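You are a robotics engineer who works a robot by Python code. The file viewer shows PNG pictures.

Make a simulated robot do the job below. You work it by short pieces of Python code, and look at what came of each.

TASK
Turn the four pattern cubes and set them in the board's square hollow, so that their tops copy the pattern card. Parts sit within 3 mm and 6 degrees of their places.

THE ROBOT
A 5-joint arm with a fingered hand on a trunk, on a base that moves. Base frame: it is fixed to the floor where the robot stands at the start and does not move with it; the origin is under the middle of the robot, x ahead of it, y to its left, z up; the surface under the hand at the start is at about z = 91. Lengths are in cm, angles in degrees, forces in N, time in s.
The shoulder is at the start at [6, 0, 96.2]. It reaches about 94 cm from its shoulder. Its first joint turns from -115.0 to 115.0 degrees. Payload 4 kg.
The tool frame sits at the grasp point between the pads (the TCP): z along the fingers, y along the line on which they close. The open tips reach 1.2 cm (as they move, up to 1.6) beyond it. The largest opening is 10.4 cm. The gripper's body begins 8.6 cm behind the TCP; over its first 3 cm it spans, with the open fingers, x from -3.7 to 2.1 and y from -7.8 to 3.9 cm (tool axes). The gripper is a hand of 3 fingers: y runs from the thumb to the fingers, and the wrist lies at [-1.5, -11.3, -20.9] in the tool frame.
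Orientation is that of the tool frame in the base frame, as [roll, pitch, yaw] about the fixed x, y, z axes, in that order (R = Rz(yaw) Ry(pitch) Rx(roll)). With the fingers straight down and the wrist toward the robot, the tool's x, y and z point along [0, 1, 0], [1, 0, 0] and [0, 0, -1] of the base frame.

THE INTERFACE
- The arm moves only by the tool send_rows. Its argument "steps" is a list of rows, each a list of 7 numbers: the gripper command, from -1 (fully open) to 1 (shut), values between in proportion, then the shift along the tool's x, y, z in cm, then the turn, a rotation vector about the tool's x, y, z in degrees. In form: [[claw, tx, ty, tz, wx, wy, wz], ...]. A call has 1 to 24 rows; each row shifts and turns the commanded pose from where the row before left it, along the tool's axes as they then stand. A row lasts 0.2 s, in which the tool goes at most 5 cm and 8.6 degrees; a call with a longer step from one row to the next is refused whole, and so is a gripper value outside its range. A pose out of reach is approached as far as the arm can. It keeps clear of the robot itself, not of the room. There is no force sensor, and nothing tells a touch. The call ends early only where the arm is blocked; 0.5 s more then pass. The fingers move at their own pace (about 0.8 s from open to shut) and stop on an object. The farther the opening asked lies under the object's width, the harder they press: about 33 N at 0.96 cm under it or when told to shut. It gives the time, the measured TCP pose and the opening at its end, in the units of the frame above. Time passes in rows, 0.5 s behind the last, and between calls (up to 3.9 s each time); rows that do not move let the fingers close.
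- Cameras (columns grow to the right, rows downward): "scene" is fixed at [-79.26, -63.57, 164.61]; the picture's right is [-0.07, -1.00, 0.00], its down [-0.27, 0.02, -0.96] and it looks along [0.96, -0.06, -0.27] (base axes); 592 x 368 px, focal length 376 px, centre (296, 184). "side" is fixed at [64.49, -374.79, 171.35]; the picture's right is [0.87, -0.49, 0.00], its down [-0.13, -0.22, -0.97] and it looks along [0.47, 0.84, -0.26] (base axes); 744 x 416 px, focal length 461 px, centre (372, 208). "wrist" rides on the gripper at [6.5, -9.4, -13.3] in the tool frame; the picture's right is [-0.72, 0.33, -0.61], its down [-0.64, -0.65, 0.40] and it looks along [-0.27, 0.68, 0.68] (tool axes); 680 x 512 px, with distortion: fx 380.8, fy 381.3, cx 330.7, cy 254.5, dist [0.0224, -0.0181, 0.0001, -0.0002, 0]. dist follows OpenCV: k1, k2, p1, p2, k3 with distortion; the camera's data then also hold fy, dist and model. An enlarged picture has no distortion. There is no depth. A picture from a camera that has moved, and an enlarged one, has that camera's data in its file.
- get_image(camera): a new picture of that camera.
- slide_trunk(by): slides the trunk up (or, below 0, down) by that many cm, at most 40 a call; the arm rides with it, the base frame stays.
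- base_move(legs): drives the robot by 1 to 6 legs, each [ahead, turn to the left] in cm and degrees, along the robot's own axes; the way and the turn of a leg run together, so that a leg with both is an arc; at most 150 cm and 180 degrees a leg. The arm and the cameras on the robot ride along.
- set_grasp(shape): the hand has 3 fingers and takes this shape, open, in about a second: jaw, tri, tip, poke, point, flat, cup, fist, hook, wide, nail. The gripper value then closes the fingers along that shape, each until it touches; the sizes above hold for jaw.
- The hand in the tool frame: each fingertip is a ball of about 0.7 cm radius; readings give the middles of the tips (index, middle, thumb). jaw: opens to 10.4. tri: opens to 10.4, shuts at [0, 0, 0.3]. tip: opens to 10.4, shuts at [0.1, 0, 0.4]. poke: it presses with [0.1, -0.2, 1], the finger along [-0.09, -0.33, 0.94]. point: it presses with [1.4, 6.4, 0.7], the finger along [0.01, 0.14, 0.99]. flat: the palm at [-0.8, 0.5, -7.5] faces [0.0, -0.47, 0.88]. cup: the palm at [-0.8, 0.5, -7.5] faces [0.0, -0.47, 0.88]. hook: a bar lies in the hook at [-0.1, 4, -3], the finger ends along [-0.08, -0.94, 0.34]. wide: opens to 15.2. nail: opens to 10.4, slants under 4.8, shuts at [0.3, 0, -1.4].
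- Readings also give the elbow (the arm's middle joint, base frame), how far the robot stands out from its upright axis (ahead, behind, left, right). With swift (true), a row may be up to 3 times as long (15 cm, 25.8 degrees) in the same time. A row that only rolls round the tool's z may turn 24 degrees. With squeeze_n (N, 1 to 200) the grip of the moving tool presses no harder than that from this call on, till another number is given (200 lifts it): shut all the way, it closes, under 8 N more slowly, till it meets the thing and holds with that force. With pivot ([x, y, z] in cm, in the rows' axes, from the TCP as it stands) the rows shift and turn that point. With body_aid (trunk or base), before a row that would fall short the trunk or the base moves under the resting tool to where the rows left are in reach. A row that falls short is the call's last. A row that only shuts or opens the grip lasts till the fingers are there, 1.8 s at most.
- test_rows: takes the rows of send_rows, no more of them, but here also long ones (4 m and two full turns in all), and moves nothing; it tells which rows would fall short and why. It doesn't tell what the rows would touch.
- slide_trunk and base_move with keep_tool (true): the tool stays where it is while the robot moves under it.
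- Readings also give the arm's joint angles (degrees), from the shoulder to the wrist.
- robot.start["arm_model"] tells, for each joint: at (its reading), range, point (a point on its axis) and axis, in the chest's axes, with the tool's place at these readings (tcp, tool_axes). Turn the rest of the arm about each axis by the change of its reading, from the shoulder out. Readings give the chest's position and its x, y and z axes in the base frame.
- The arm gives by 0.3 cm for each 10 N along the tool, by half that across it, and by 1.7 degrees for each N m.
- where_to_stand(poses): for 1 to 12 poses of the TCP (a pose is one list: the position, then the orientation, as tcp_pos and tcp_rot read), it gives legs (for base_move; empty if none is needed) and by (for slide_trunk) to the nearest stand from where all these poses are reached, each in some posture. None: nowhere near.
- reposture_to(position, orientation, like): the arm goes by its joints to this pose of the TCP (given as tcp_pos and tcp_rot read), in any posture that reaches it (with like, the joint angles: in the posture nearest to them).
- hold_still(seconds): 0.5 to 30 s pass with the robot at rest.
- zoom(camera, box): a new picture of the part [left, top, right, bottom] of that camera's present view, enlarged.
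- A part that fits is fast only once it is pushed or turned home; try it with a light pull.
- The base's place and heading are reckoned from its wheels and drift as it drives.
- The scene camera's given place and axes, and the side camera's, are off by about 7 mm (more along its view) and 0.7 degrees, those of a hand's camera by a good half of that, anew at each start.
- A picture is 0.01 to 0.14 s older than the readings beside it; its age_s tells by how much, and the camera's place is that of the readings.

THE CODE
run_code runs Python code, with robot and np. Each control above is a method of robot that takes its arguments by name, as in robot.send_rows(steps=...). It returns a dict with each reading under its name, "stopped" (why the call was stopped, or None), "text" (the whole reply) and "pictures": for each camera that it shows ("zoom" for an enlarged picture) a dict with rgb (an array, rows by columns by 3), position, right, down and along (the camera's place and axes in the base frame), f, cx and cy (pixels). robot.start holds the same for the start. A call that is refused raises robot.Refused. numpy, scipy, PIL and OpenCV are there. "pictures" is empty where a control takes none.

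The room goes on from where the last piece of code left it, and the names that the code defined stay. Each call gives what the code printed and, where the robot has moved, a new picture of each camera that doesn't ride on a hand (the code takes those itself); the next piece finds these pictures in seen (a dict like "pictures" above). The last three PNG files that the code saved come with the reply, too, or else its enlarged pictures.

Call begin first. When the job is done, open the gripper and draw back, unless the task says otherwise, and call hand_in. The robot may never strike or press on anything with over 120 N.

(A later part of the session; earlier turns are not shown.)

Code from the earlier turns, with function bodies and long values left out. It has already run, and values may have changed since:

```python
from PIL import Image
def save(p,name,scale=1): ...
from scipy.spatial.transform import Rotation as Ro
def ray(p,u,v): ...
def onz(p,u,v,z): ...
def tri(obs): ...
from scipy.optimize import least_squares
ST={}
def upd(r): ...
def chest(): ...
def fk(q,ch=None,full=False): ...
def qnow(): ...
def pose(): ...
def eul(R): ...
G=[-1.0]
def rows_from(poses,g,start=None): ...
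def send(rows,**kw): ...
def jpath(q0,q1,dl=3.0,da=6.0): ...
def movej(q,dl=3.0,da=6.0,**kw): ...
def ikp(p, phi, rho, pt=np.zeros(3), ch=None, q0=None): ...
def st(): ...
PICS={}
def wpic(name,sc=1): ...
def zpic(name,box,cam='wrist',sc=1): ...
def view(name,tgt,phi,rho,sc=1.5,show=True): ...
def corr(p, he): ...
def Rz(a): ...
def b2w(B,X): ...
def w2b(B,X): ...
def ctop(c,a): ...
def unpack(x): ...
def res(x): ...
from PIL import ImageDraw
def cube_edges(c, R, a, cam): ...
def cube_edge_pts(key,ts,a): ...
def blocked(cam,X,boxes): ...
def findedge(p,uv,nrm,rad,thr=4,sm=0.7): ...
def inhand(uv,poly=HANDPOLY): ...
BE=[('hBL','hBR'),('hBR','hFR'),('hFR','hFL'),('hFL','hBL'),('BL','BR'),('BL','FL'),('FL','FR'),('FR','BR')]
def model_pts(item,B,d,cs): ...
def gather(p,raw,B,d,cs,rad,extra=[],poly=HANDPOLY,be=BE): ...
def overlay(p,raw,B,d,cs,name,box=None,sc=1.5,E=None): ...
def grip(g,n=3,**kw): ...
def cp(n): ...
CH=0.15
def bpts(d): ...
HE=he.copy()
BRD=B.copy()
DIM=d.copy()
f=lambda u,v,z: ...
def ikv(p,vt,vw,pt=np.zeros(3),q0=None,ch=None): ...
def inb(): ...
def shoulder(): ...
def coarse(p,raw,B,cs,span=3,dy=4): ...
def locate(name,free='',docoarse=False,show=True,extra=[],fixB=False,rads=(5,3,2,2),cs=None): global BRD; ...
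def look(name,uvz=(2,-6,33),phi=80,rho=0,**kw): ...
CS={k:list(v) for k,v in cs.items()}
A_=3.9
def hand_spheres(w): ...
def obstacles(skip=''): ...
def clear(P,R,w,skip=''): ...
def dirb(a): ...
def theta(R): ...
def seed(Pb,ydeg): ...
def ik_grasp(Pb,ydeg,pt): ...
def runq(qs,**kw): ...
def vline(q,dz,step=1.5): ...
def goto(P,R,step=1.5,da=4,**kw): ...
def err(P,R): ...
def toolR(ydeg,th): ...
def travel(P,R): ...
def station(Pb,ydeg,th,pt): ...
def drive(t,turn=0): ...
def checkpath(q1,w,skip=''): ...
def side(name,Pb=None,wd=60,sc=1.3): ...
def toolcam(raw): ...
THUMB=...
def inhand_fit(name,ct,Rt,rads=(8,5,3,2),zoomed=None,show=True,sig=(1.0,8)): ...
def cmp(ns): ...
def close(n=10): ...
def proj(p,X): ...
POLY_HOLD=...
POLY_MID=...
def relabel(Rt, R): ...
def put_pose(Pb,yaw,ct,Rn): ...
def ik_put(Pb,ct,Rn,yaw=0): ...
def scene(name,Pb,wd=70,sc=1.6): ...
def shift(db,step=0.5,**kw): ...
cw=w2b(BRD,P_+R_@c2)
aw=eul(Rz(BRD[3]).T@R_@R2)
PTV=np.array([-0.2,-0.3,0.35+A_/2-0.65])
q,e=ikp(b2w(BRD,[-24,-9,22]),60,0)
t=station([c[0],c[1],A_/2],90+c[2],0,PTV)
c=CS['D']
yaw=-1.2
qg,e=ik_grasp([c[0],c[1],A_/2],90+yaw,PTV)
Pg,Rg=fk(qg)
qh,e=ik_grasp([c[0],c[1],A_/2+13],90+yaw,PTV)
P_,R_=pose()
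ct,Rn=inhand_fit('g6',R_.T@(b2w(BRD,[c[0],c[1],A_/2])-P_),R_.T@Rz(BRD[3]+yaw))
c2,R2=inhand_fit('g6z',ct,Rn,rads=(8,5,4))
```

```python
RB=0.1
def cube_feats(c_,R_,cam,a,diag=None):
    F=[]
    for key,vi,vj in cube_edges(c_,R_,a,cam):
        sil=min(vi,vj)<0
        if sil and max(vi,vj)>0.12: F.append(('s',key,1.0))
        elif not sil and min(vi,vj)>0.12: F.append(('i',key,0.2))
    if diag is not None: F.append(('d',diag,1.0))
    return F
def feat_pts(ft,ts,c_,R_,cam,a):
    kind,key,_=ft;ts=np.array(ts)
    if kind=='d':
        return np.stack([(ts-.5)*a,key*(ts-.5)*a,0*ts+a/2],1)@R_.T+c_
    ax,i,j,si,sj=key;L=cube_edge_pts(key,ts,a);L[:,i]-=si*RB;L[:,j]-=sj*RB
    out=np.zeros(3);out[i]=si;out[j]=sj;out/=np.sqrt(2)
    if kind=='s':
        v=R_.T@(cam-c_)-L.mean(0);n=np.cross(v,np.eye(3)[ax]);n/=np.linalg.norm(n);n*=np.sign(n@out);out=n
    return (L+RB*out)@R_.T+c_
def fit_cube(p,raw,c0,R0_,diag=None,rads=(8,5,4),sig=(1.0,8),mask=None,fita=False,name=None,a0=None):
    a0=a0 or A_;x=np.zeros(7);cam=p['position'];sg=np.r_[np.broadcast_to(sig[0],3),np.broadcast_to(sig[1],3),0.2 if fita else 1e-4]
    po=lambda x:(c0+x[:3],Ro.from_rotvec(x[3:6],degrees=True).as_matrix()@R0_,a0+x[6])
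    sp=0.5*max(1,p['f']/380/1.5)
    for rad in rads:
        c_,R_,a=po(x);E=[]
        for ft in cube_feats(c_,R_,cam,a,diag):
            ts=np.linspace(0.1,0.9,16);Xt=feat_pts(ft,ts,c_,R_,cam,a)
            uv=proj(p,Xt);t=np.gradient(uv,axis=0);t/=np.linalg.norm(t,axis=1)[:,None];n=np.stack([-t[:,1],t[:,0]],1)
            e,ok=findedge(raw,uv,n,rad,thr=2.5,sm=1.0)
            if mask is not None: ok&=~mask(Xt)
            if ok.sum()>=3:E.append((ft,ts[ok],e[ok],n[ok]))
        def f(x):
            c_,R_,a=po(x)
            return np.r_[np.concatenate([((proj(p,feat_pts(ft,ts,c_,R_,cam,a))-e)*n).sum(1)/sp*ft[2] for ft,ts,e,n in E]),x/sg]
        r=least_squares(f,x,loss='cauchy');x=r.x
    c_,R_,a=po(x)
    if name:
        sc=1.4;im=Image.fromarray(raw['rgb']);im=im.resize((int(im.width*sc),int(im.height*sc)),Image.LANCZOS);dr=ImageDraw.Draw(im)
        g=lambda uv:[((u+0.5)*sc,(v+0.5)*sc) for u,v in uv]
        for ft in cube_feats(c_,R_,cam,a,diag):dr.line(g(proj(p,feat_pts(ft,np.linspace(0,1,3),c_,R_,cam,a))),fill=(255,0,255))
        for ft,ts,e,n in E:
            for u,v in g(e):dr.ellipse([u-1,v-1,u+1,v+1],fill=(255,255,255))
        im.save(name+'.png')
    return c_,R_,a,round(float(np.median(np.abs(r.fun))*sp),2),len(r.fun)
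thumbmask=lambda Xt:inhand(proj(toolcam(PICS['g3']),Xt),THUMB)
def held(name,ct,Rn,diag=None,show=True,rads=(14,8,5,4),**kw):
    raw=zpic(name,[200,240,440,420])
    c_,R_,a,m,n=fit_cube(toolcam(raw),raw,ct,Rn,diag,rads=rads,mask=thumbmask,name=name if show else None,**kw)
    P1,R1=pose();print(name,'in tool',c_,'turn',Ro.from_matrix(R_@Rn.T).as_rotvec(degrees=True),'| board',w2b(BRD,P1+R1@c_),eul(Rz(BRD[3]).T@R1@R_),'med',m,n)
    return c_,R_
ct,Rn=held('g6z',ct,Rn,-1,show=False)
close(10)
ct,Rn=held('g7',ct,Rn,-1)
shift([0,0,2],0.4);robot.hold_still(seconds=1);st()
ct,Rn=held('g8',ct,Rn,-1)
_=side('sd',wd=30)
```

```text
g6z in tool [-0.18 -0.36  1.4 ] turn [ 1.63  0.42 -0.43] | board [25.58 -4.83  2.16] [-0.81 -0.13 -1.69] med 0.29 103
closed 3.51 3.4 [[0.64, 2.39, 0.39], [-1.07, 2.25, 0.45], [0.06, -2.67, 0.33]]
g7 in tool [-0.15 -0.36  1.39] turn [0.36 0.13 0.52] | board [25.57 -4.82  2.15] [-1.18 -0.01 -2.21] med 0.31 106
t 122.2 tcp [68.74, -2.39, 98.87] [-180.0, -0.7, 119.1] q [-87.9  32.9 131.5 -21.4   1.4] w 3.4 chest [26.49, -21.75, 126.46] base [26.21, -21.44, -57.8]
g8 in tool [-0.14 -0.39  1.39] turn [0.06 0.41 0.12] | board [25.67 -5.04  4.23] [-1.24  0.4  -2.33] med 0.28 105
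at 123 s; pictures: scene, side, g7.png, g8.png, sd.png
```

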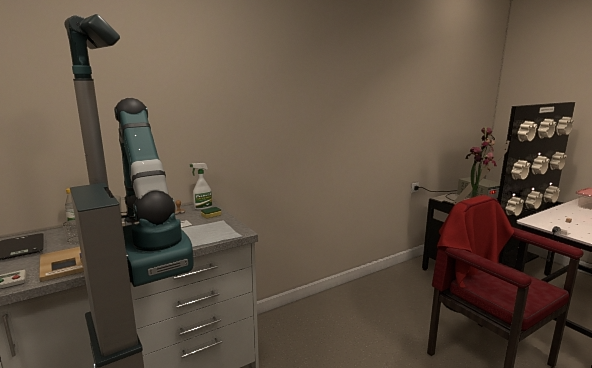

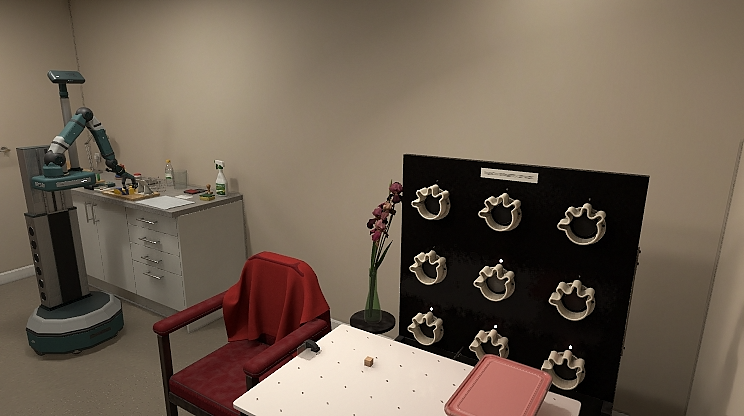

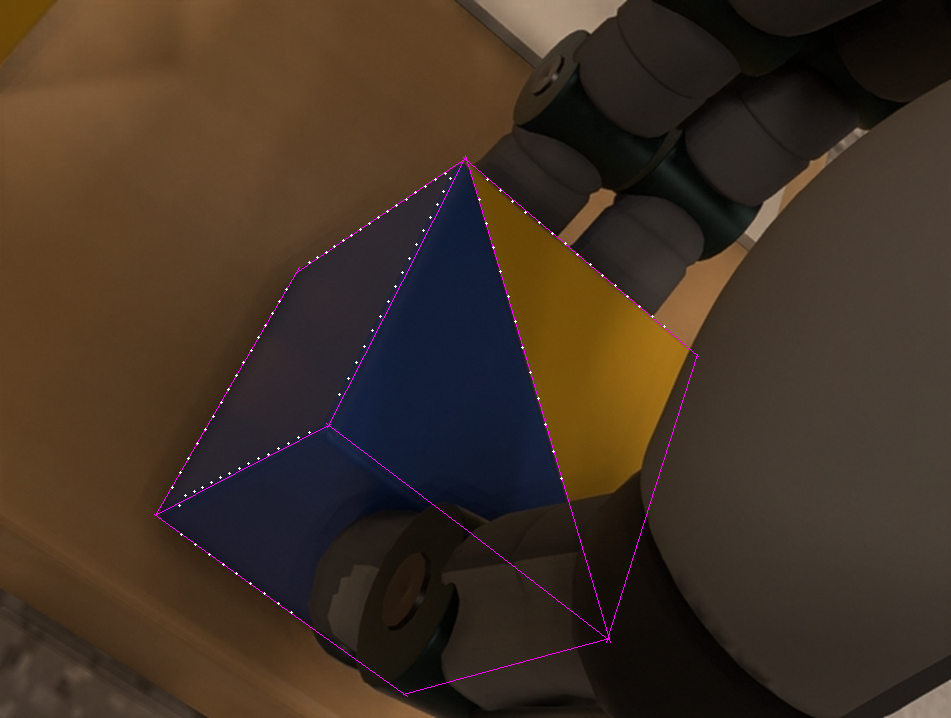

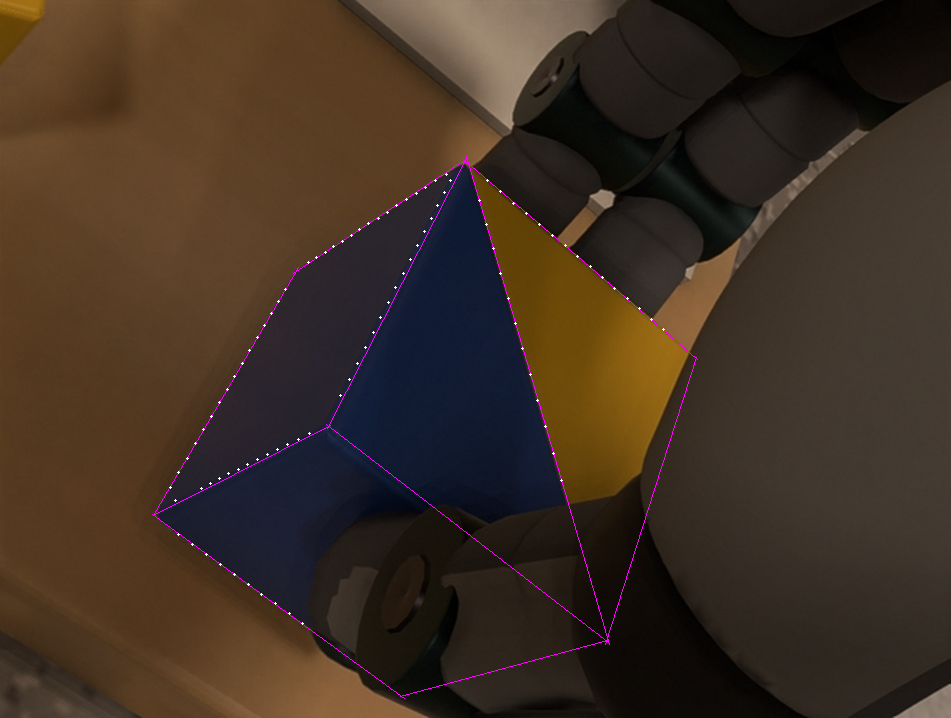

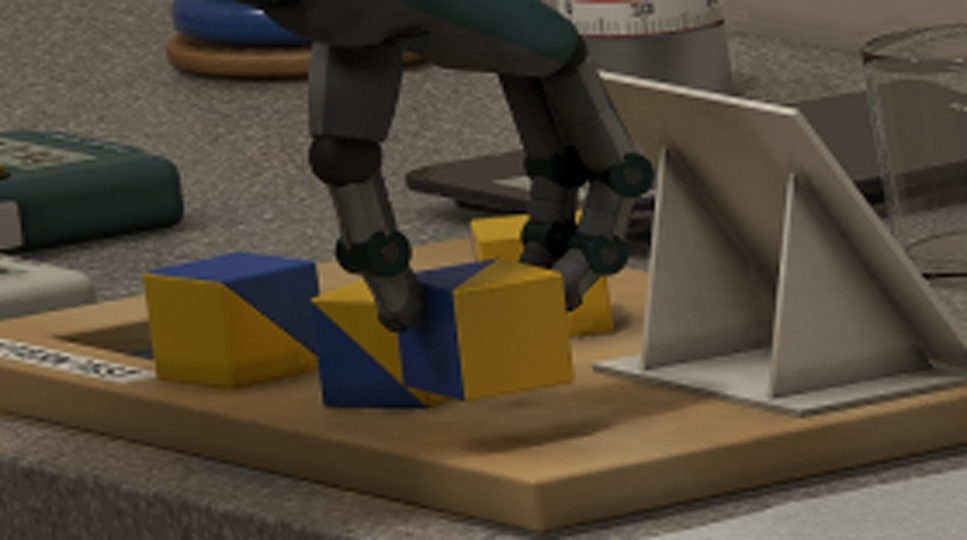

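```python
CS.pop('D')
shift([0,-1,16],1.5);st()
P,R=put_pose([2.1,2.1,0.8],0,ct,Rn);t=travel(P,R);print(t)
drive(t[0]);HANDPOLY=POLY_HOLD
look('l6',(1,-5,31),75,0,docoarse=True);inb()
def zoomon(name,Pbs,pad=12,sc=1):
    raw=robot.get_image(camera='wrist')['pictures']['wrist'];uv=proj(corr(raw,HE),b2w(BRD,Pbs));lo=uv.min(0)-pad;hi=uv.max(0)+pad
    c=(lo+hi)/2;w=max(hi[0]-lo[0],(hi[1]-lo[1])*680/512,114);h=w*512/680
    c=np.clip(c,[w/2,h/2],[680-w/2,512-h/2])
    return zpic(name,[c[0]-w/2,c[1]-h/2,c[0]+w/2,c[1]+h/2],sc=sc)
def corners(k): return np.vstack([ctop(CS[k],4),ctop(CS[k],4)-[0,0,4]])
HC=np.array([[-4.3,-4.3,0],[4.3,-4.3,0],[4.3,4.3,0],[-4.3,4.3,0]])
zoomon('m1h',HC);zoomon('m1A',corners('A'));zoomon('m1B',corners('B'))
for k in'AB':
    raw=PICS['m1'+k];c=CS[k]
    o=fit_cube(corr(raw,HE),raw,b2w(BRD,[c[0],c[1],2.0]),Rz(BRD[3]+c[2]),rads=(14,8,5),sig=([1,1,0.005],[0.05,0.05,5]),fita=True,name='m1'+k)
    print(k,w2b(BRD,o[0]),eul(Rz(BRD[3]).T@o[1]),o[2:])
```

```text
t 125.9 tcp [67.98, -2.83, 114.86] [-180.0, -0.7, 119.1] q [-87.9   6.3 132.    4.7   1.4] w 3.36 chest [26.51, -21.74, 126.46] base [26.21, -21.44, -57.8]
(np.float64(-22.086652242915033), np.float64(42.066593083286854))
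base in board [ -0.51 -51.56] heading 1.88 shoulder [  5.51 -51.29  33.14] tcp [ 4.   -5.99 21.55]
l6 B [ 59.67  22.18  93.18 -59.56] dB [-0.14  0.17 -0.08  0.03] dv [ 0.02 -0.   -0.03 -0.02 -0.12  0.  ] med 0.11 n 143 {}
base in board [ -0.31 -51.53] heading 1.86 shoulder [  5.65 -51.29  33.22] tcp [ 8.03 -1.72 15.32]
A [ 8.19 -3.71  2.  ] [-0.55  0.45  9.12] (np.float64(3.9630646021518974), 0.24, 96)
B [9.95 6.66 2.  ] [  0.    -0.   -26.76] (np.float64(3.961039954524073), 0.17, 56)
at 129 s; pictures: scene, side, m1h.png, m1A.png, m1B.png
```

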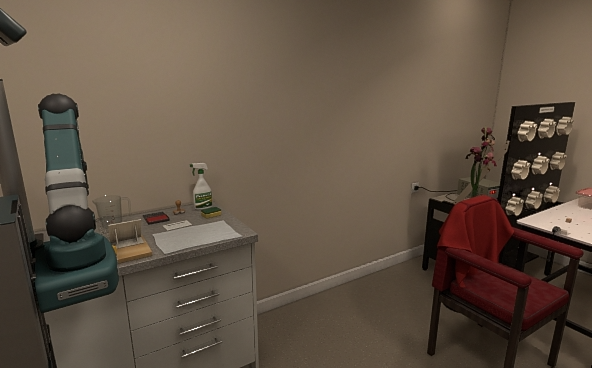

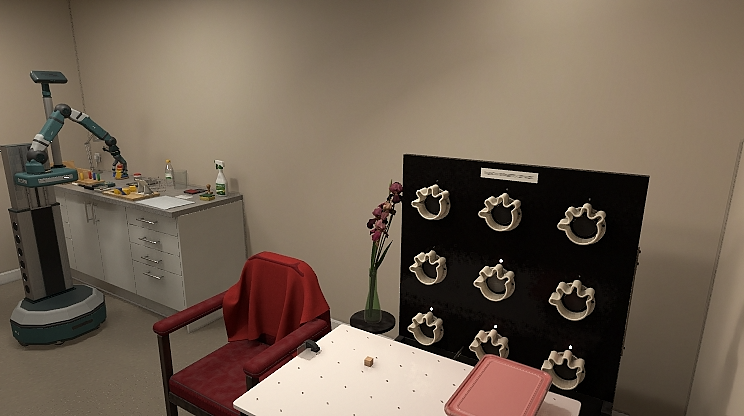

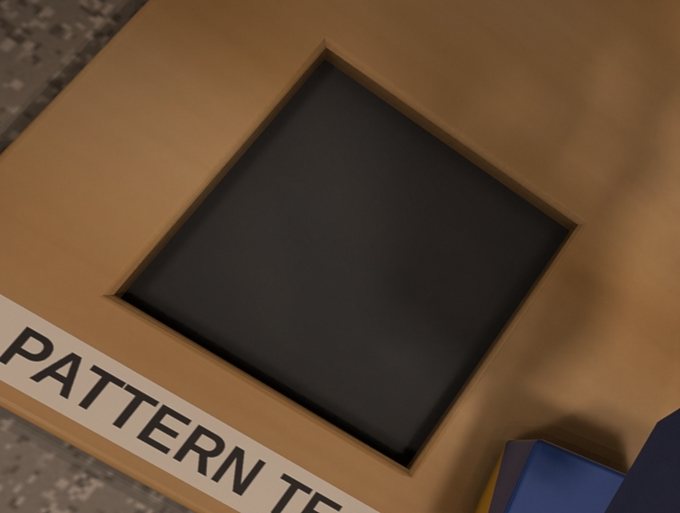

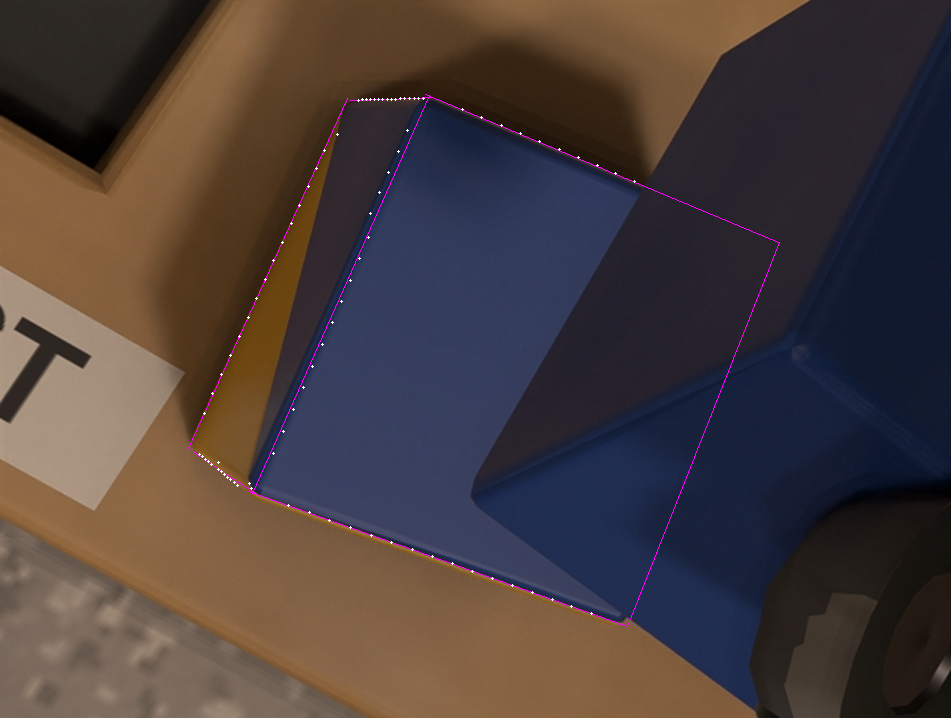

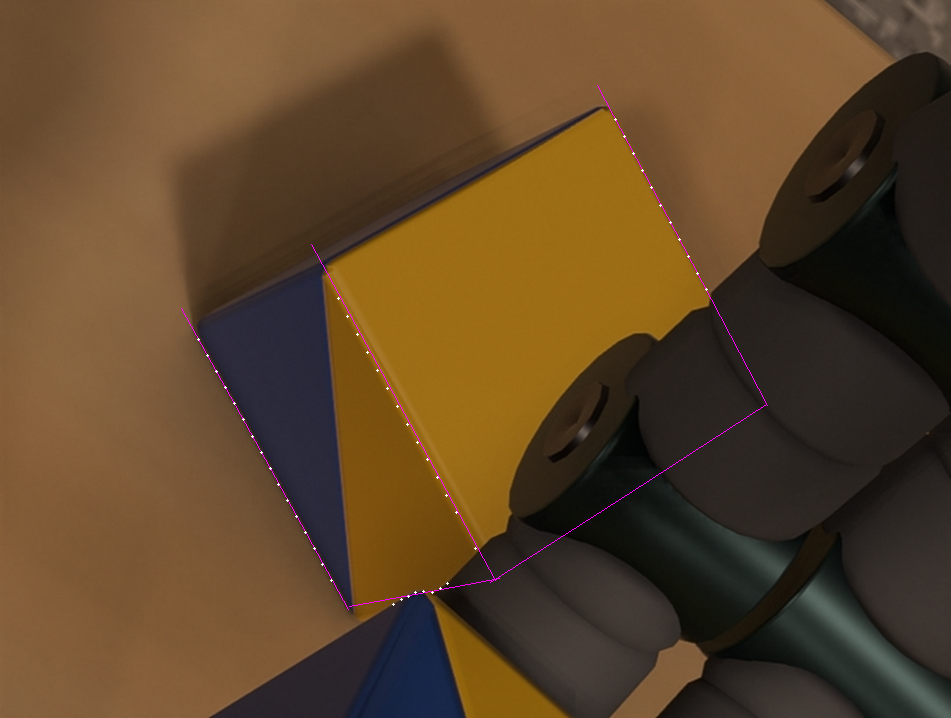

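```python
A_=3.96;HW=8.22;DEP=1.2
ct,Rn=held('h7',ct,Rn,-1,show=False)
def tomain(raw,Xw):
    q=dict(raw);m=PICS['g3'];q.update({k:m[k] for k in('f','fy','cx','cy','dist')});return proj(corr(q,HE),Xw)
def hollow_feats(cam_b):
    F=[];h=HW/2
    for ax in(0,1):
        for sg in(-1,1):
            vis=(h-sg*cam_b[ax])/cam_b[2]   # >0: wall is seen
            def seg(off,z,ax=ax,sg=sg):
                a=np.zeros(3);b=np.zeros(3);a[ax]=b[ax]=sg*off;a[1-ax]=-h;b[1-ax]=h;a[2]=b[2]=z;return a,b
            if vis<-0.01:F.append((seg(h,-CH),1.0))
            elif vis>0.15:F+= [(seg(h,-CH),0.6),(seg(h,-DEP),1.0)]
            else: F.append((seg(h,-DEP),0.3))
    return F
def fit_board(raws,B,boxes,poly,rads=(10,6,4),name=None,zs=0.05):
    x=np.zeros(10);B=np.array(B,float)
    for rad in rads:
        E=[]
        for raw in raws:
            p=corr(raw,HE+x[4:]);Bx=B+x[:4];cam=p['position'];zf=raw['f']/380
            F=hollow_feats(w2b(Bx,cam)) if zf>1.2 else []
            if zf<1.2:
                bp=bpts(DIM);F=[((np.array(bp[a]),np.array(bp[b])),0.3) for a,b in BE[4:]]
            for (a,b),w in F:
                Pb=a+(b-a)*np.linspace(0.04,0.96,30)[:,None];Xw=b2w(Bx,Pb)
                if np.min((Xw-cam)@p['along'])<1.5:
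                    k=(Xw-cam)@p['along']>1.5
                    if k.sum()<4:continue
                    Pb=Pb[k];Xw=Xw[k]
                uv=proj(p,Xw);t=np.gradient(uv,axis=0);t/=np.linalg.norm(t,axis=1)[:,None];n=np.stack([-t[:,1],t[:,0]],1)
                e,ok=findedge(raw,uv,n,rad if zf>1.2 else max(2,rad/2),thr=2.5,sm=1.0)
                ok&=~blocked(cam,Xw,boxes)&~inhand(tomain(raw,Xw),poly)
                if ok.sum()>=3:E.append((raw,Pb[ok],e[ok],n[ok],w))
        def f(x):
            o=[((proj(corr(raw,HE+x[4:]),b2w(B+x[:4],Pb))-e)*n).sum(1)*w/0.8 for raw,Pb,e,n,w in E]
            return np.r_[np.concatenate(o),x[:4]/[1,1,zs,2],x[4:]/[.01,.01,.01,.08,.08,.08]]
        r=least_squares(f,x,loss='cauchy');x=r.x
    if name:
        raw=raws[0];p=corr(raw,HE+x[4:]);sc=1.4;im=Image.fromarray(raw['rgb']);im=im.resize((int(im.width*sc),int(im.height*sc)),Image.LANCZOS);dr=ImageDraw.Draw(im)
        g=lambda uv:[((u+0.5)*sc,(v+0.5)*sc) for u,v in uv]
        for (a,b),w in hollow_feats(w2b(B+x[:4],p['position'])):dr.line(g(proj(p,b2w(B+x[:4],[a,b]))),fill=(0,255,0))
        for rw,Pb,e,n,w in E:
            if rw is raw:
                for u,v in g(e):dr.ellipse([u-1,v-1,u+1,v+1],fill=(255,255,255))
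        im.save(name+'.png')
    return B+x[:4],x[4:],round(float(np.median(np.abs(r.fun))*0.8),2),len(r.fun)
def cube_boxes(B,pad=0.15):
    return [(b2w(B,[c[0],c[1],(c[3] if len(c)>3 else 0)+A_/2]),Rz(B[3]+c[2]),np.ones(3)*(A_/2+pad)) for c in CS.values()]+[(b2w(B,[24.5,7.3,5.5]),Rz(B[3]),np.array([7,4,5.8]))]
POLY_H=np.array([(470,430),(500,375),(545,320),(585,295),(650,270),(680,240),(760,238),(870,275),(1020,300),(1020,768),(930,768),(770,560),(640,660),(560,670),(490,660),(430,625),(408,590),(420,555),(450,540),(530,530),(530,490),(500,470)])/1.5
def measure(tag,diag,show=True):
    global ct,Rn,BRD
    rc=zpic(tag+'c',[200,240,440,420])
    ct,Rn,a,m,n=fit_cube(toolcam(rc),rc,ct,Rn,diag,rads=(10,6,4),mask=thumbmask,name=tag+'c' if show else None)
    rh=zoomon(tag+'h',np.vstack([HC,HC-[0,0,1.2]]));rw=robot.get_image(camera='wrist')['pictures']['wrist'];PICS[tag]=rw
    def toworld(dv):
        pw=corr(rh,HE+dv);pt=toolcam(rh);Mw=np.stack([pw['right'],pw['down'],pw['along']],1);Mt=np.stack([pt['right'],pt['down'],pt['along']],1)
        R=Mw@Mt.T;return pw['position']+R@(ct-pt['position']),R@Rn
    cw,Rw=toworld(np.zeros(6))
    B,dv,mb,nb=fit_board([rh,rw],BRD,cube_boxes(BRD)+[(cw,Rw,np.ones(3)*(A_/2+0.12))],POLY_H,name=tag+'h' if show else None)
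    cw,Rw=toworld(dv);cb=w2b(B,cw);Rb=Rz(B[3]).T@Rw;bot=cb-Rb[:,2]*A_/2
    print(tag,'dB',B-BRD,'med',m,mb,nb,'| ct',ct,'| centre',cb,'bottom',bot,'rpy',eul(Rb),'| tcp',w2b(B,ST['tcp_pos']));BRD=B.copy()
    return cb,Rb,bot
SP=np.array([1.85,1.85,A_/2+1.5])
qp,e,ang=ik_put(SP,ct,Rn);Pp,Rp=fk(qp);print(qp,e,ang,clear(Pp,Rp,5.3),travel(*put_pose(SP,0,ct,Rn)))
```

```text
h7 in tool [-0.25 -0.25  1.65] turn [ 0.49  1.38 -0.04] | board [ 8.22 -2.58 13.88] [-23.44   0.54  -5.84] med 0.16 96
[-91.13  39.51 117.92 -16.15  -1.75] 2.0034861291331494e-14 [-0.    0.    3.31] {'A': (3.4, 'thumb'), 'board': (3.93, 'thumb')} (np.float64(-3.0825798195089633), np.float64(41.48243768164086))
at 129 s; pictures: h7.png
```

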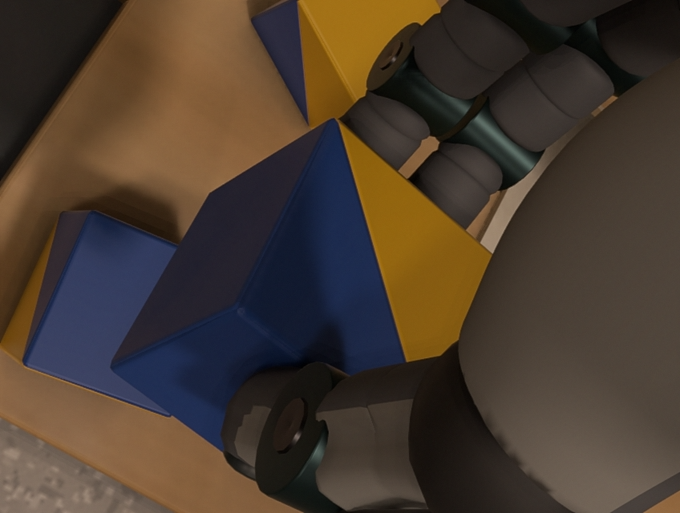

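```python
drive(-3.1)
wpic('l7');locate('l7',docoarse=True,show=False)
qp,e,ang=ik_put(SP,ct,Rn);Pp,Rp=fk(qp);print(qp,e,ang,travel(*put_pose(SP,0,ct,Rn)))
qh,e,ang=ik_put(SP+[0,0,9],ct,Rn);print(checkpath(qh,4));movej(qh)
goto(Pp,Rp,step=1);print(err(Pp,Rp))
cb,Rb,bot=measure('m2',-1)
```

```text
base in board [ -3.74 -51.63] heading 1.76 shoulder [  2.34 -51.27  33.31] tcp [ 5.08 -1.97 15.46]
l7 B [ 59.88  22.02  93.22 -59.49] dB [ 0.21 -0.15  0.05  0.07] dv [-0.    0.    0.    0.02  0.05  0.01] med 0.11 n 138 {}
[-87.45  39.52 118.01 -16.26  -1.63] 2.86518095148006e-14 [-0.    0.   -0.63] (np.float64(0.5303442724654078), np.float64(41.45963699302142))
{}
(array([ 0.08,  0.18, -0.13]), array([0.37, 0.11, 0.09]))
m2 dB [-0.31  0.04  0.07  0.06] med 0.23 0.08 171 | ct [-0.17 -0.27  1.64] | centre [2.   2.04 3.35] bottom [2.   2.07 1.37] rpy [ 0.94 -0.04 -2.08] | tcp [1.84 2.48 4.93]
at 134 s; pictures: scene, side, l7.png, m2c.png, m2h.png
```

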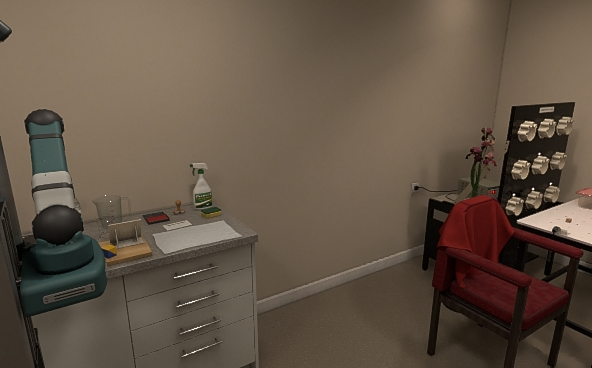

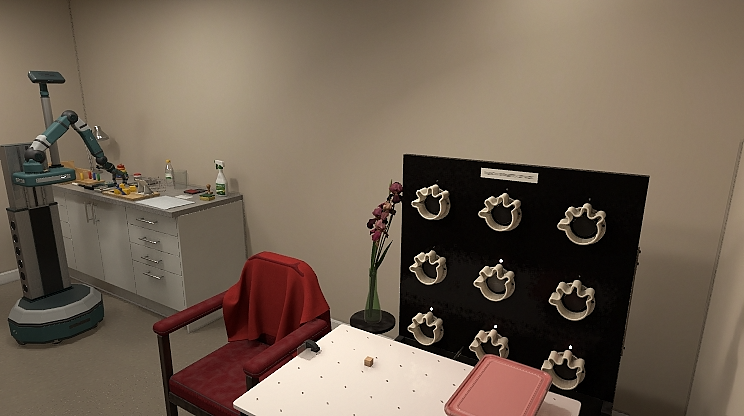

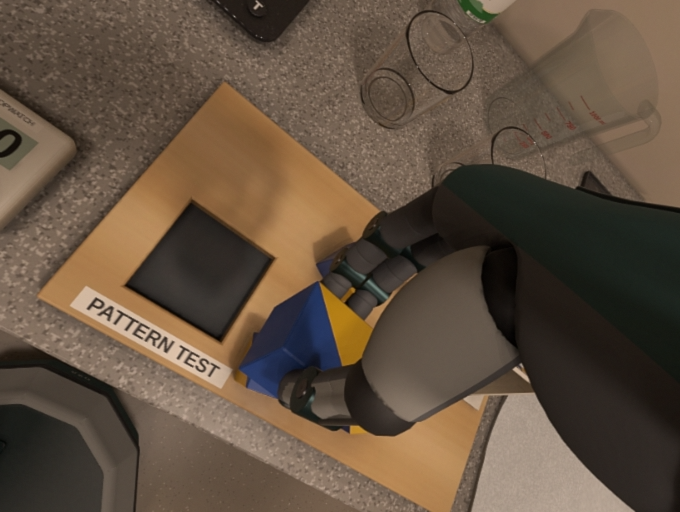

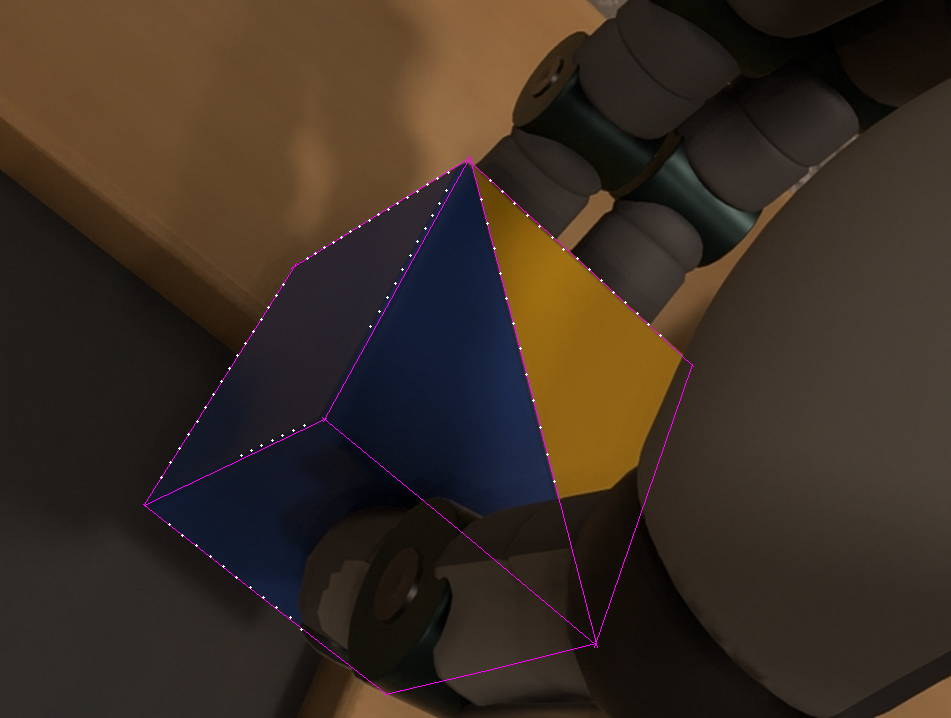

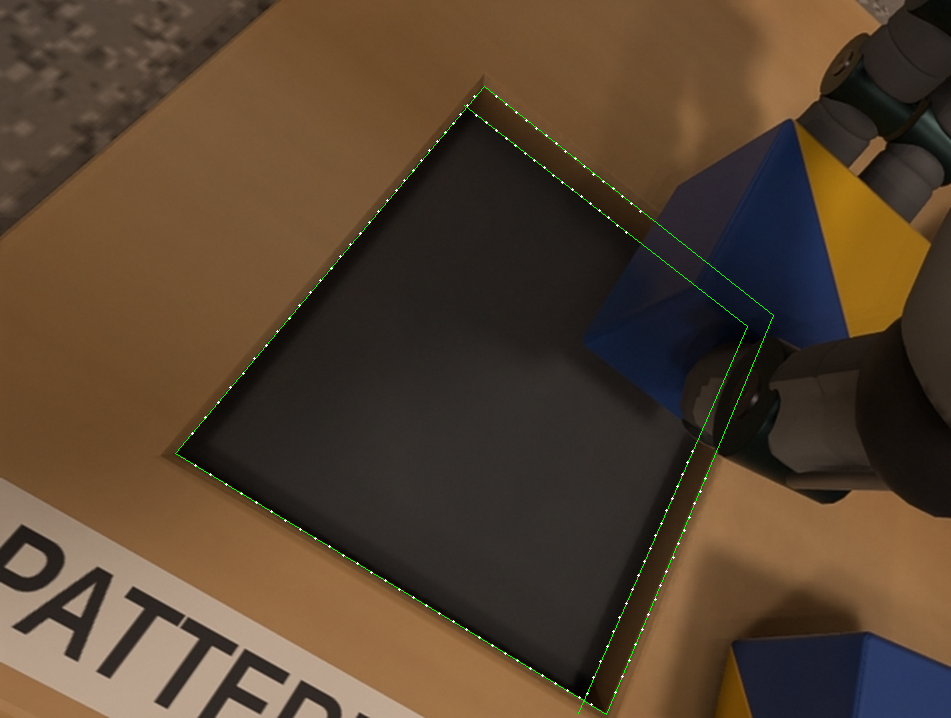

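```python
def nudge_base(t):
    r=upd(robot.base_move(legs=[[float(t),0]]))
    if r['stopped']:print('STOPPED',r['stopped'])
    inb()
def correct(cb,Rb,target,wyaw=0.0,step=0.5):
    # move so that the measured cube goes to target, upright (5 joints); returns predicted yaw
    P0,R0_=fk(qnow());cw=b2w(BRD,cb);Rw=Rz(BRD[3])@Rb
    c_=R0_.T@(cw-P0);Rc=R0_.T@Rw
    def f(q):
        P,R=fk(q);a=Ro.from_matrix(Rz(BRD[3]).T@R@Rc).as_rotvec(degrees=True)
        return np.r_[(P+R@c_-b2w(BRD,target))*100,a[0],a[1],a[2]*wyaw]
    q=least_squares(f,qnow()).x;P1,R1=fk(q)
    rv=Ro.from_matrix(R0_.T@R1).as_rotvec();n=max(1,int(np.ceil(max(np.linalg.norm(P1-P0)/step,np.degrees(np.linalg.norm(rv))/1.5))))
    send(rows_from([(P0+(P1-P0)*k/n,R0_@Ro.from_rotvec(rv*k/n).as_matrix()) for k in range(1,n+1)],G[0],start=(P0,R0_)))
    upd(robot.hold_still(seconds=0.5))
    return eul(Rz(BRD[3]).T@R1@Rc)
t=travel(*put_pose([2,2,3],0,ct,Rn));print(t)
shift([0,0,1.0]);nudge_base(t[0])
wpic('l8');locate('l8',show=False,rads=(8,5,3,2))
cb,Rb,bot=measure('m3',-1,False)
print(correct(cb,Rb,[1.9,1.9,A_/2+0.9]))
cb,Rb,bot=measure('m4',-1,False)
print(correct(cb,Rb,[1.9,1.9,A_/2+0.4]))
cb,Rb,bot=measure('m5',-1)
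```

```text
(np.float64(1.9886850561340876), np.float64(41.62806261921348))
base in board [ -1.77 -51.37] heading 1.32 shoulder [  4.43 -51.11  33.25] tcp [3.98 2.53 5.92]
l8 B [ 59.8   22.05  93.2  -59.45] dB [ 0.24 -0.01 -0.1  -0.02] dv [ 0.01 -0.01 -0.02 -0.03  0.07 -0.08] med 0.14 n 103 {}
m3 dB [0.   0.2  0.13 0.2 ] med 0.23 0.15 194 | ct [-0.19 -0.27  1.64] | centre [4.13 2.09 4.27] bottom [4.12 2.12 2.29] rpy [ 0.84  0.18 -1.74] | tcp [4.03 2.21 5.89]
[-0.    0.    0.89]
m4 dB [-0.16 -0.04 -0.09 -0.15] med 0.21 0.15 110 | ct [-0.25 -0.27  1.64] | centre [2.12 1.98 2.99] bottom [2.13 1.97 1.01] rpy [-0.4  -0.17  2.01] | tcp [1.7  2.21 4.7 ]
[0.   0.   2.01]
m5 dB [ 0.01 -0.13  0.04 -0.07] med 0.21 0.08 163 | ct [-0.24 -0.27  1.66] | centre [1.67 1.89 2.38] bottom [1.68 1.9  0.4 ] rpy [ 0.21 -0.07  1.92] | tcp [1.53 2.17 3.97]
at 140 s; pictures: scene, side, m4h.png, m5c.png, m5h.png
```

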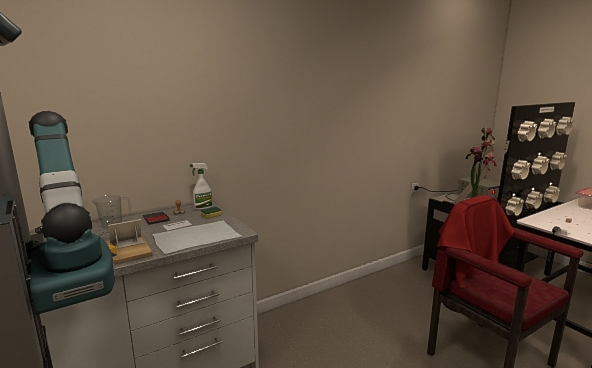

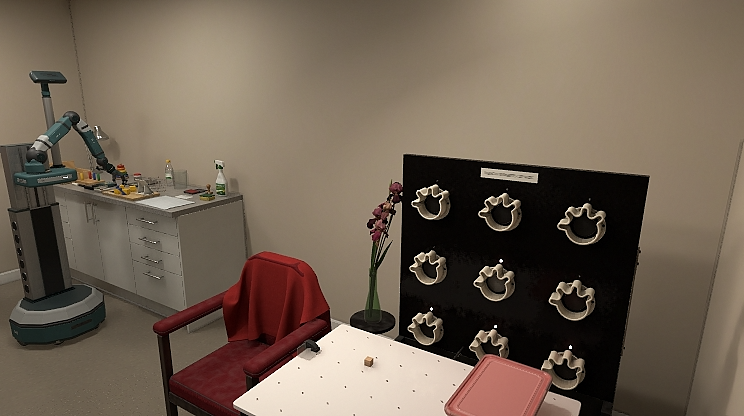

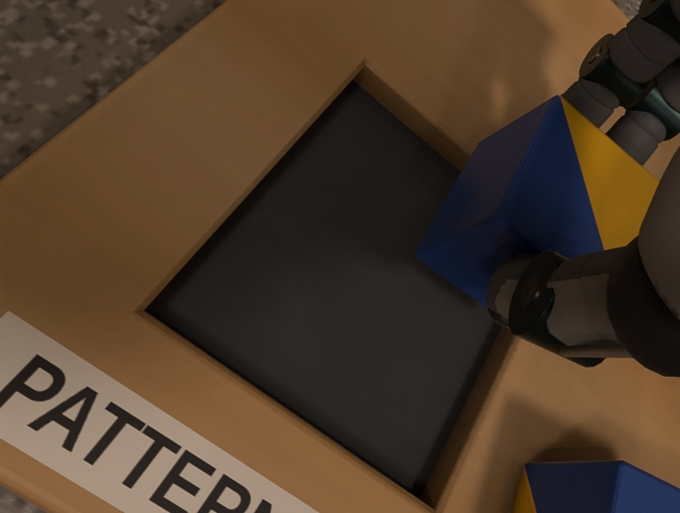

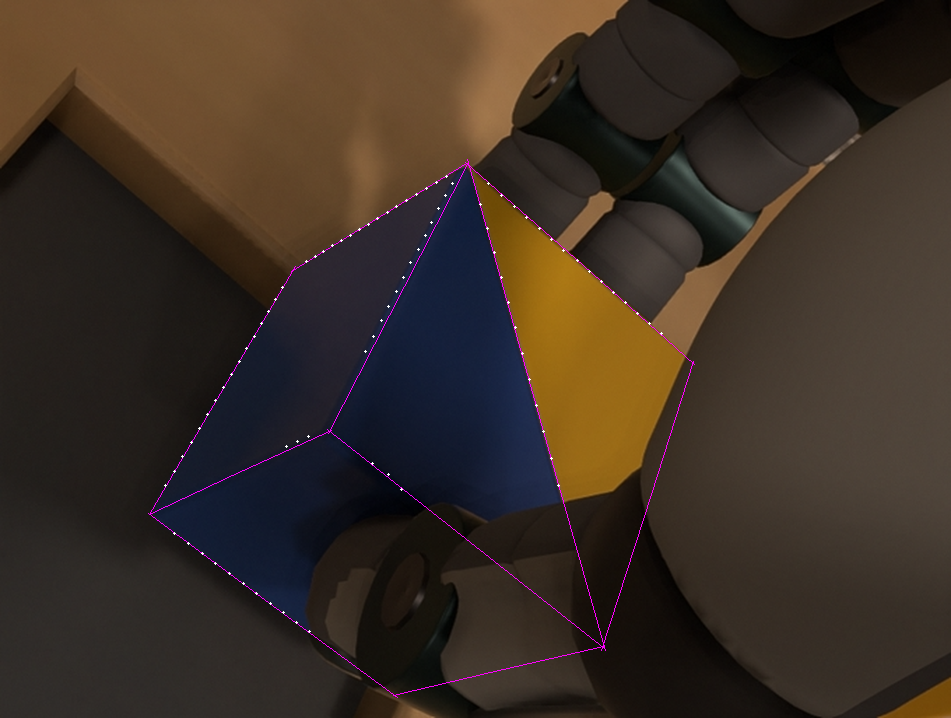

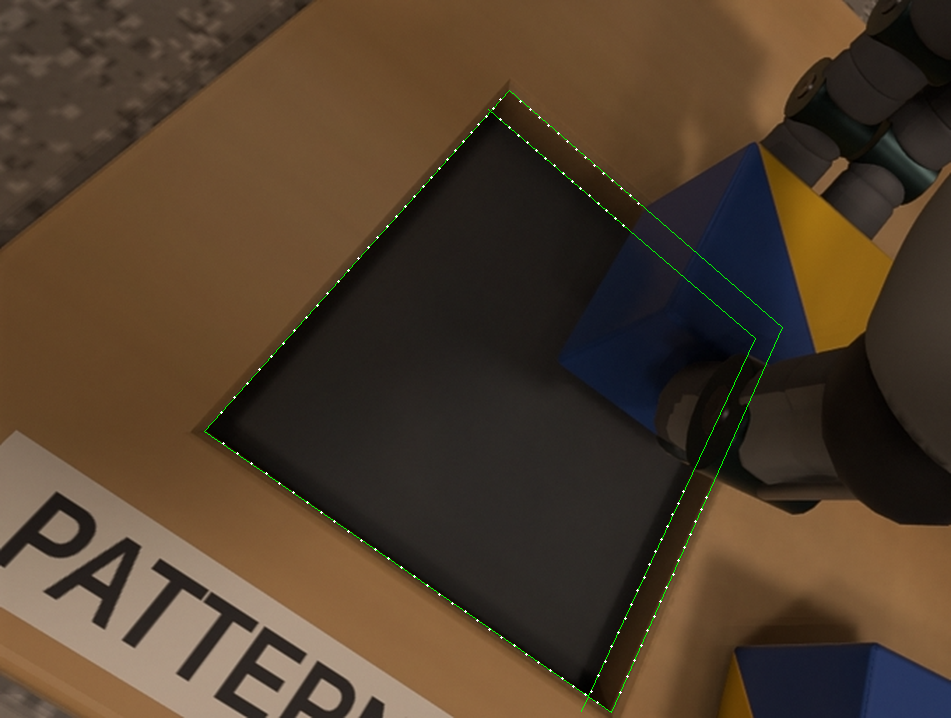

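```python
def rel(db,n=1,hold=0.5,**kw):
    P_,R_=pose();t=R_.T@(Rz(BRD[3])@np.array(db,float))/n
    r=send([[G[0],*map(float,t),0,0,0]]*n,**kw)
    if hold: upd(robot.hold_still(seconds=hold))
import io,contextlib
def qm(tag='t',diag=-1):
    with contextlib.redirect_stdout(io.StringIO()): return measure(tag,diag,False)
last=cb
for db in([0,0,.5],[0,0,.3],[0,0,-.2],[0,0,-.2],[.1,0,0],[.1,0,0],[-.1,0,0],[-.1,0,0],[0,.1,0],[0,-.1,0],[0,0,-.2],[0,0,-.1]):
    p0=np.array(ST['tcp_pos']);rel(db);cb,Rb,bot=qm();print(db,'cam',cb-last,'read',(np.array(ST['tcp_pos'])-p0)@Rz(BRD[3]),'rpy',eul(Rb),'q',qnow());last=cb
print(cb,bot)
```

```text
[0, 0, 0.5] cam [-0.11 -0.05  0.54] read [-0.04 -0.08  0.6 ] rpy [0.05 0.11 0.73] q [-90.1  40.1 117.5 -15.7  -1.6]
[0, 0, 0.3] cam [0.   0.02 0.28] read [-0.07  0.19  0.24] rpy [-0.1   0.03  1.01] q [-90.1  39.8 117.6 -15.4  -1.6]
[0, 0, -0.2] cam [-0.06  0.   -0.18] read [-0.   -0.1  -0.14] rpy [-0.18  0.05  1.05] q [-90.2  40.  117.5 -15.6  -1.5]
[0, 0, -0.2] cam [-0.    0.03 -0.23] read [-0.04 -0.   -0.25] rpy [-0.13  0.    1.04] q [-90.2  40.4 117.3 -15.9  -1.5]
[0.1, 0, 0] cam [ 0.08 -0.03 -0.04] read [ 0.02  0.08 -0.02] rpy [-0.09  0.02  1.05] q [-90.1  40.4 117.4 -15.9  -1.6]
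[0.1, 0, 0] cam [ 0.1  -0.03 -0.02] read [ 0.11 -0.1  -0.11] rpy [-0.22  0.03  1.41] q [-90.   40.5 117.4 -16.   -1.6]
[-0.1, 0, 0] cam [-0.11  0.01  0.06] read [-0.1  -0.01  0.16] rpy [-0.33 -0.03  2.36] q [-90.2  40.4 117.5 -15.9  -1.5]
[-0.1, 0, 0] cam [-0.    0.   -0.02] read [0.01 0.01 0.  ] rpy [ 0.17 -0.01  2.14] q [-90.2  40.4 117.5 -15.9  -1.5]
[0, 0.1, 0] cam [-0.14  0.08 -0.03] read [-0.21  0.09 -0.09] rpy [0.1  0.08 0.95] q [-90.2  40.5 117.3 -15.9  -1.5]
[0, -0.1, 0] cam [ 0.04 -0.12  0.07] read [ 0.07 -0.24  0.09] rpy [0.14 0.07 0.95] q [-90.2  40.3 117.5 -15.9  -1.5]
[0, 0, -0.2] cam [ 0.01  0.03 -0.23] read [ 0.02  0.2  -0.16] rpy [-0.01  0.08  1.33] q [-90.2  40.7 117.4 -16.2  -1.5]
[0, 0, -0.1] cam [-0.    0.04 -0.14] read [-0.03 -0.15 -0.21] rpy [-0.04 -0.01  1.33] q [-90.2  40.9 117.3 -16.3  -1.5]
[1.47 1.87 2.45] [1.47 1.87 0.47]
at 152 s; pictures: scene, side, tc.png, th.png
```

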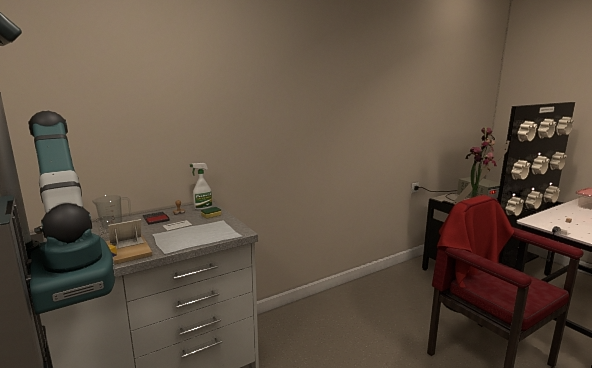

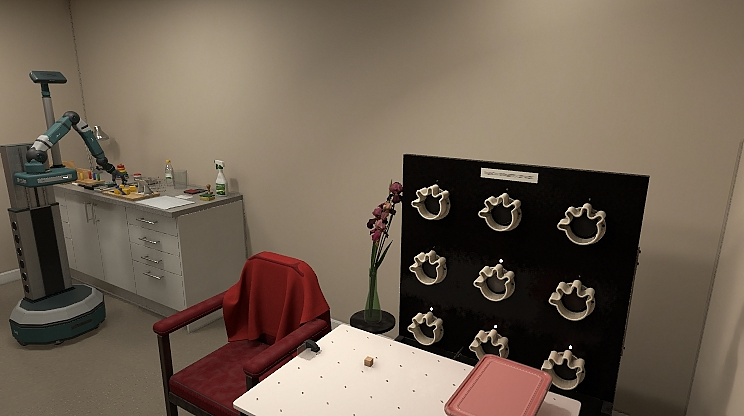

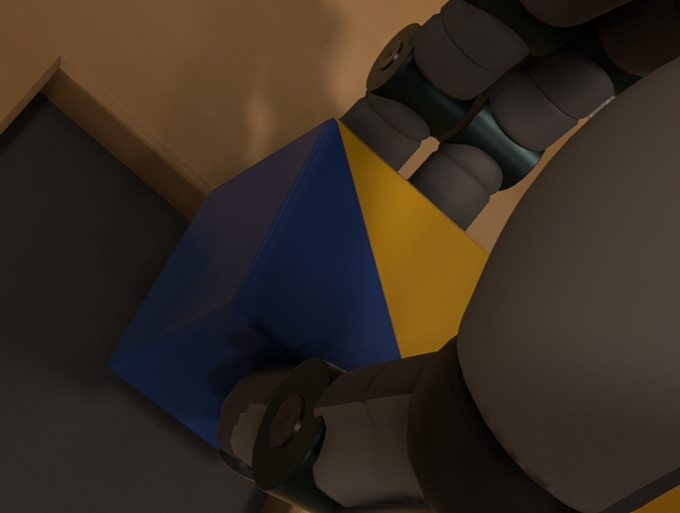

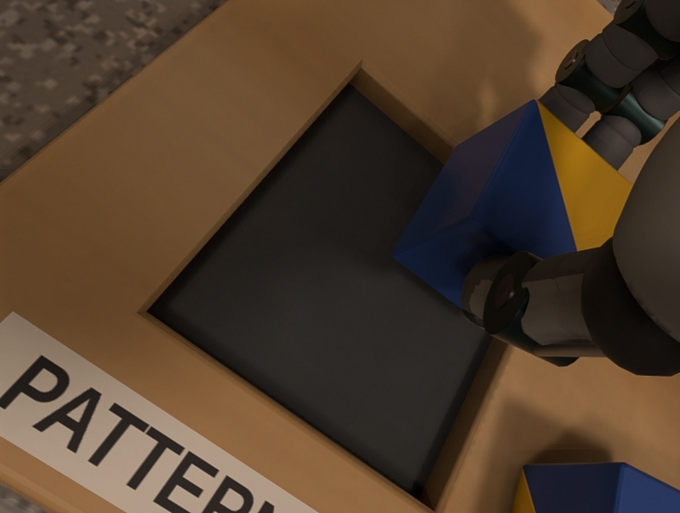

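```python
rel([1.85-bot[0],1.9-bot[1],0]);cb,Rb,bot=qm();print(bot,eul(Rb))
rel([0,0,-1.05-bot[2]],4);cb,Rb,bot=qm();print(bot,eul(Rb),ct)
rel([2.1-bot[0],2.1-bot[1],0],2);cb,Rb,bot=qm();print(bot,eul(Rb),ct)
rel([0.08,0.08,0],1);cb,Rb,bot=measure('m6',-1)
```

```text
[1.88 1.96 0.48] [-0.09 -0.1   1.21]
[ 1.93  1.88 -0.94] [ 0.28 -0.06  1.37] [-0.21 -0.28  1.64]
[ 2.06  2.06 -0.95] [ 0.21 -0.19  1.31] [-0.21 -0.28  1.64]
m6 dB [-0.03  0.03 -0.12  0.07] med 0.21 0.09 160 | ct [-0.15 -0.27  1.65] | centre [2.15 2.09 1.06] bottom [ 2.08  2.09 -0.92] rpy [0.25 2.   0.93] | tcp [1.96 2.31 2.81]
at 158 s; pictures: scene, side, th.png, m6c.png, m6h.png
```

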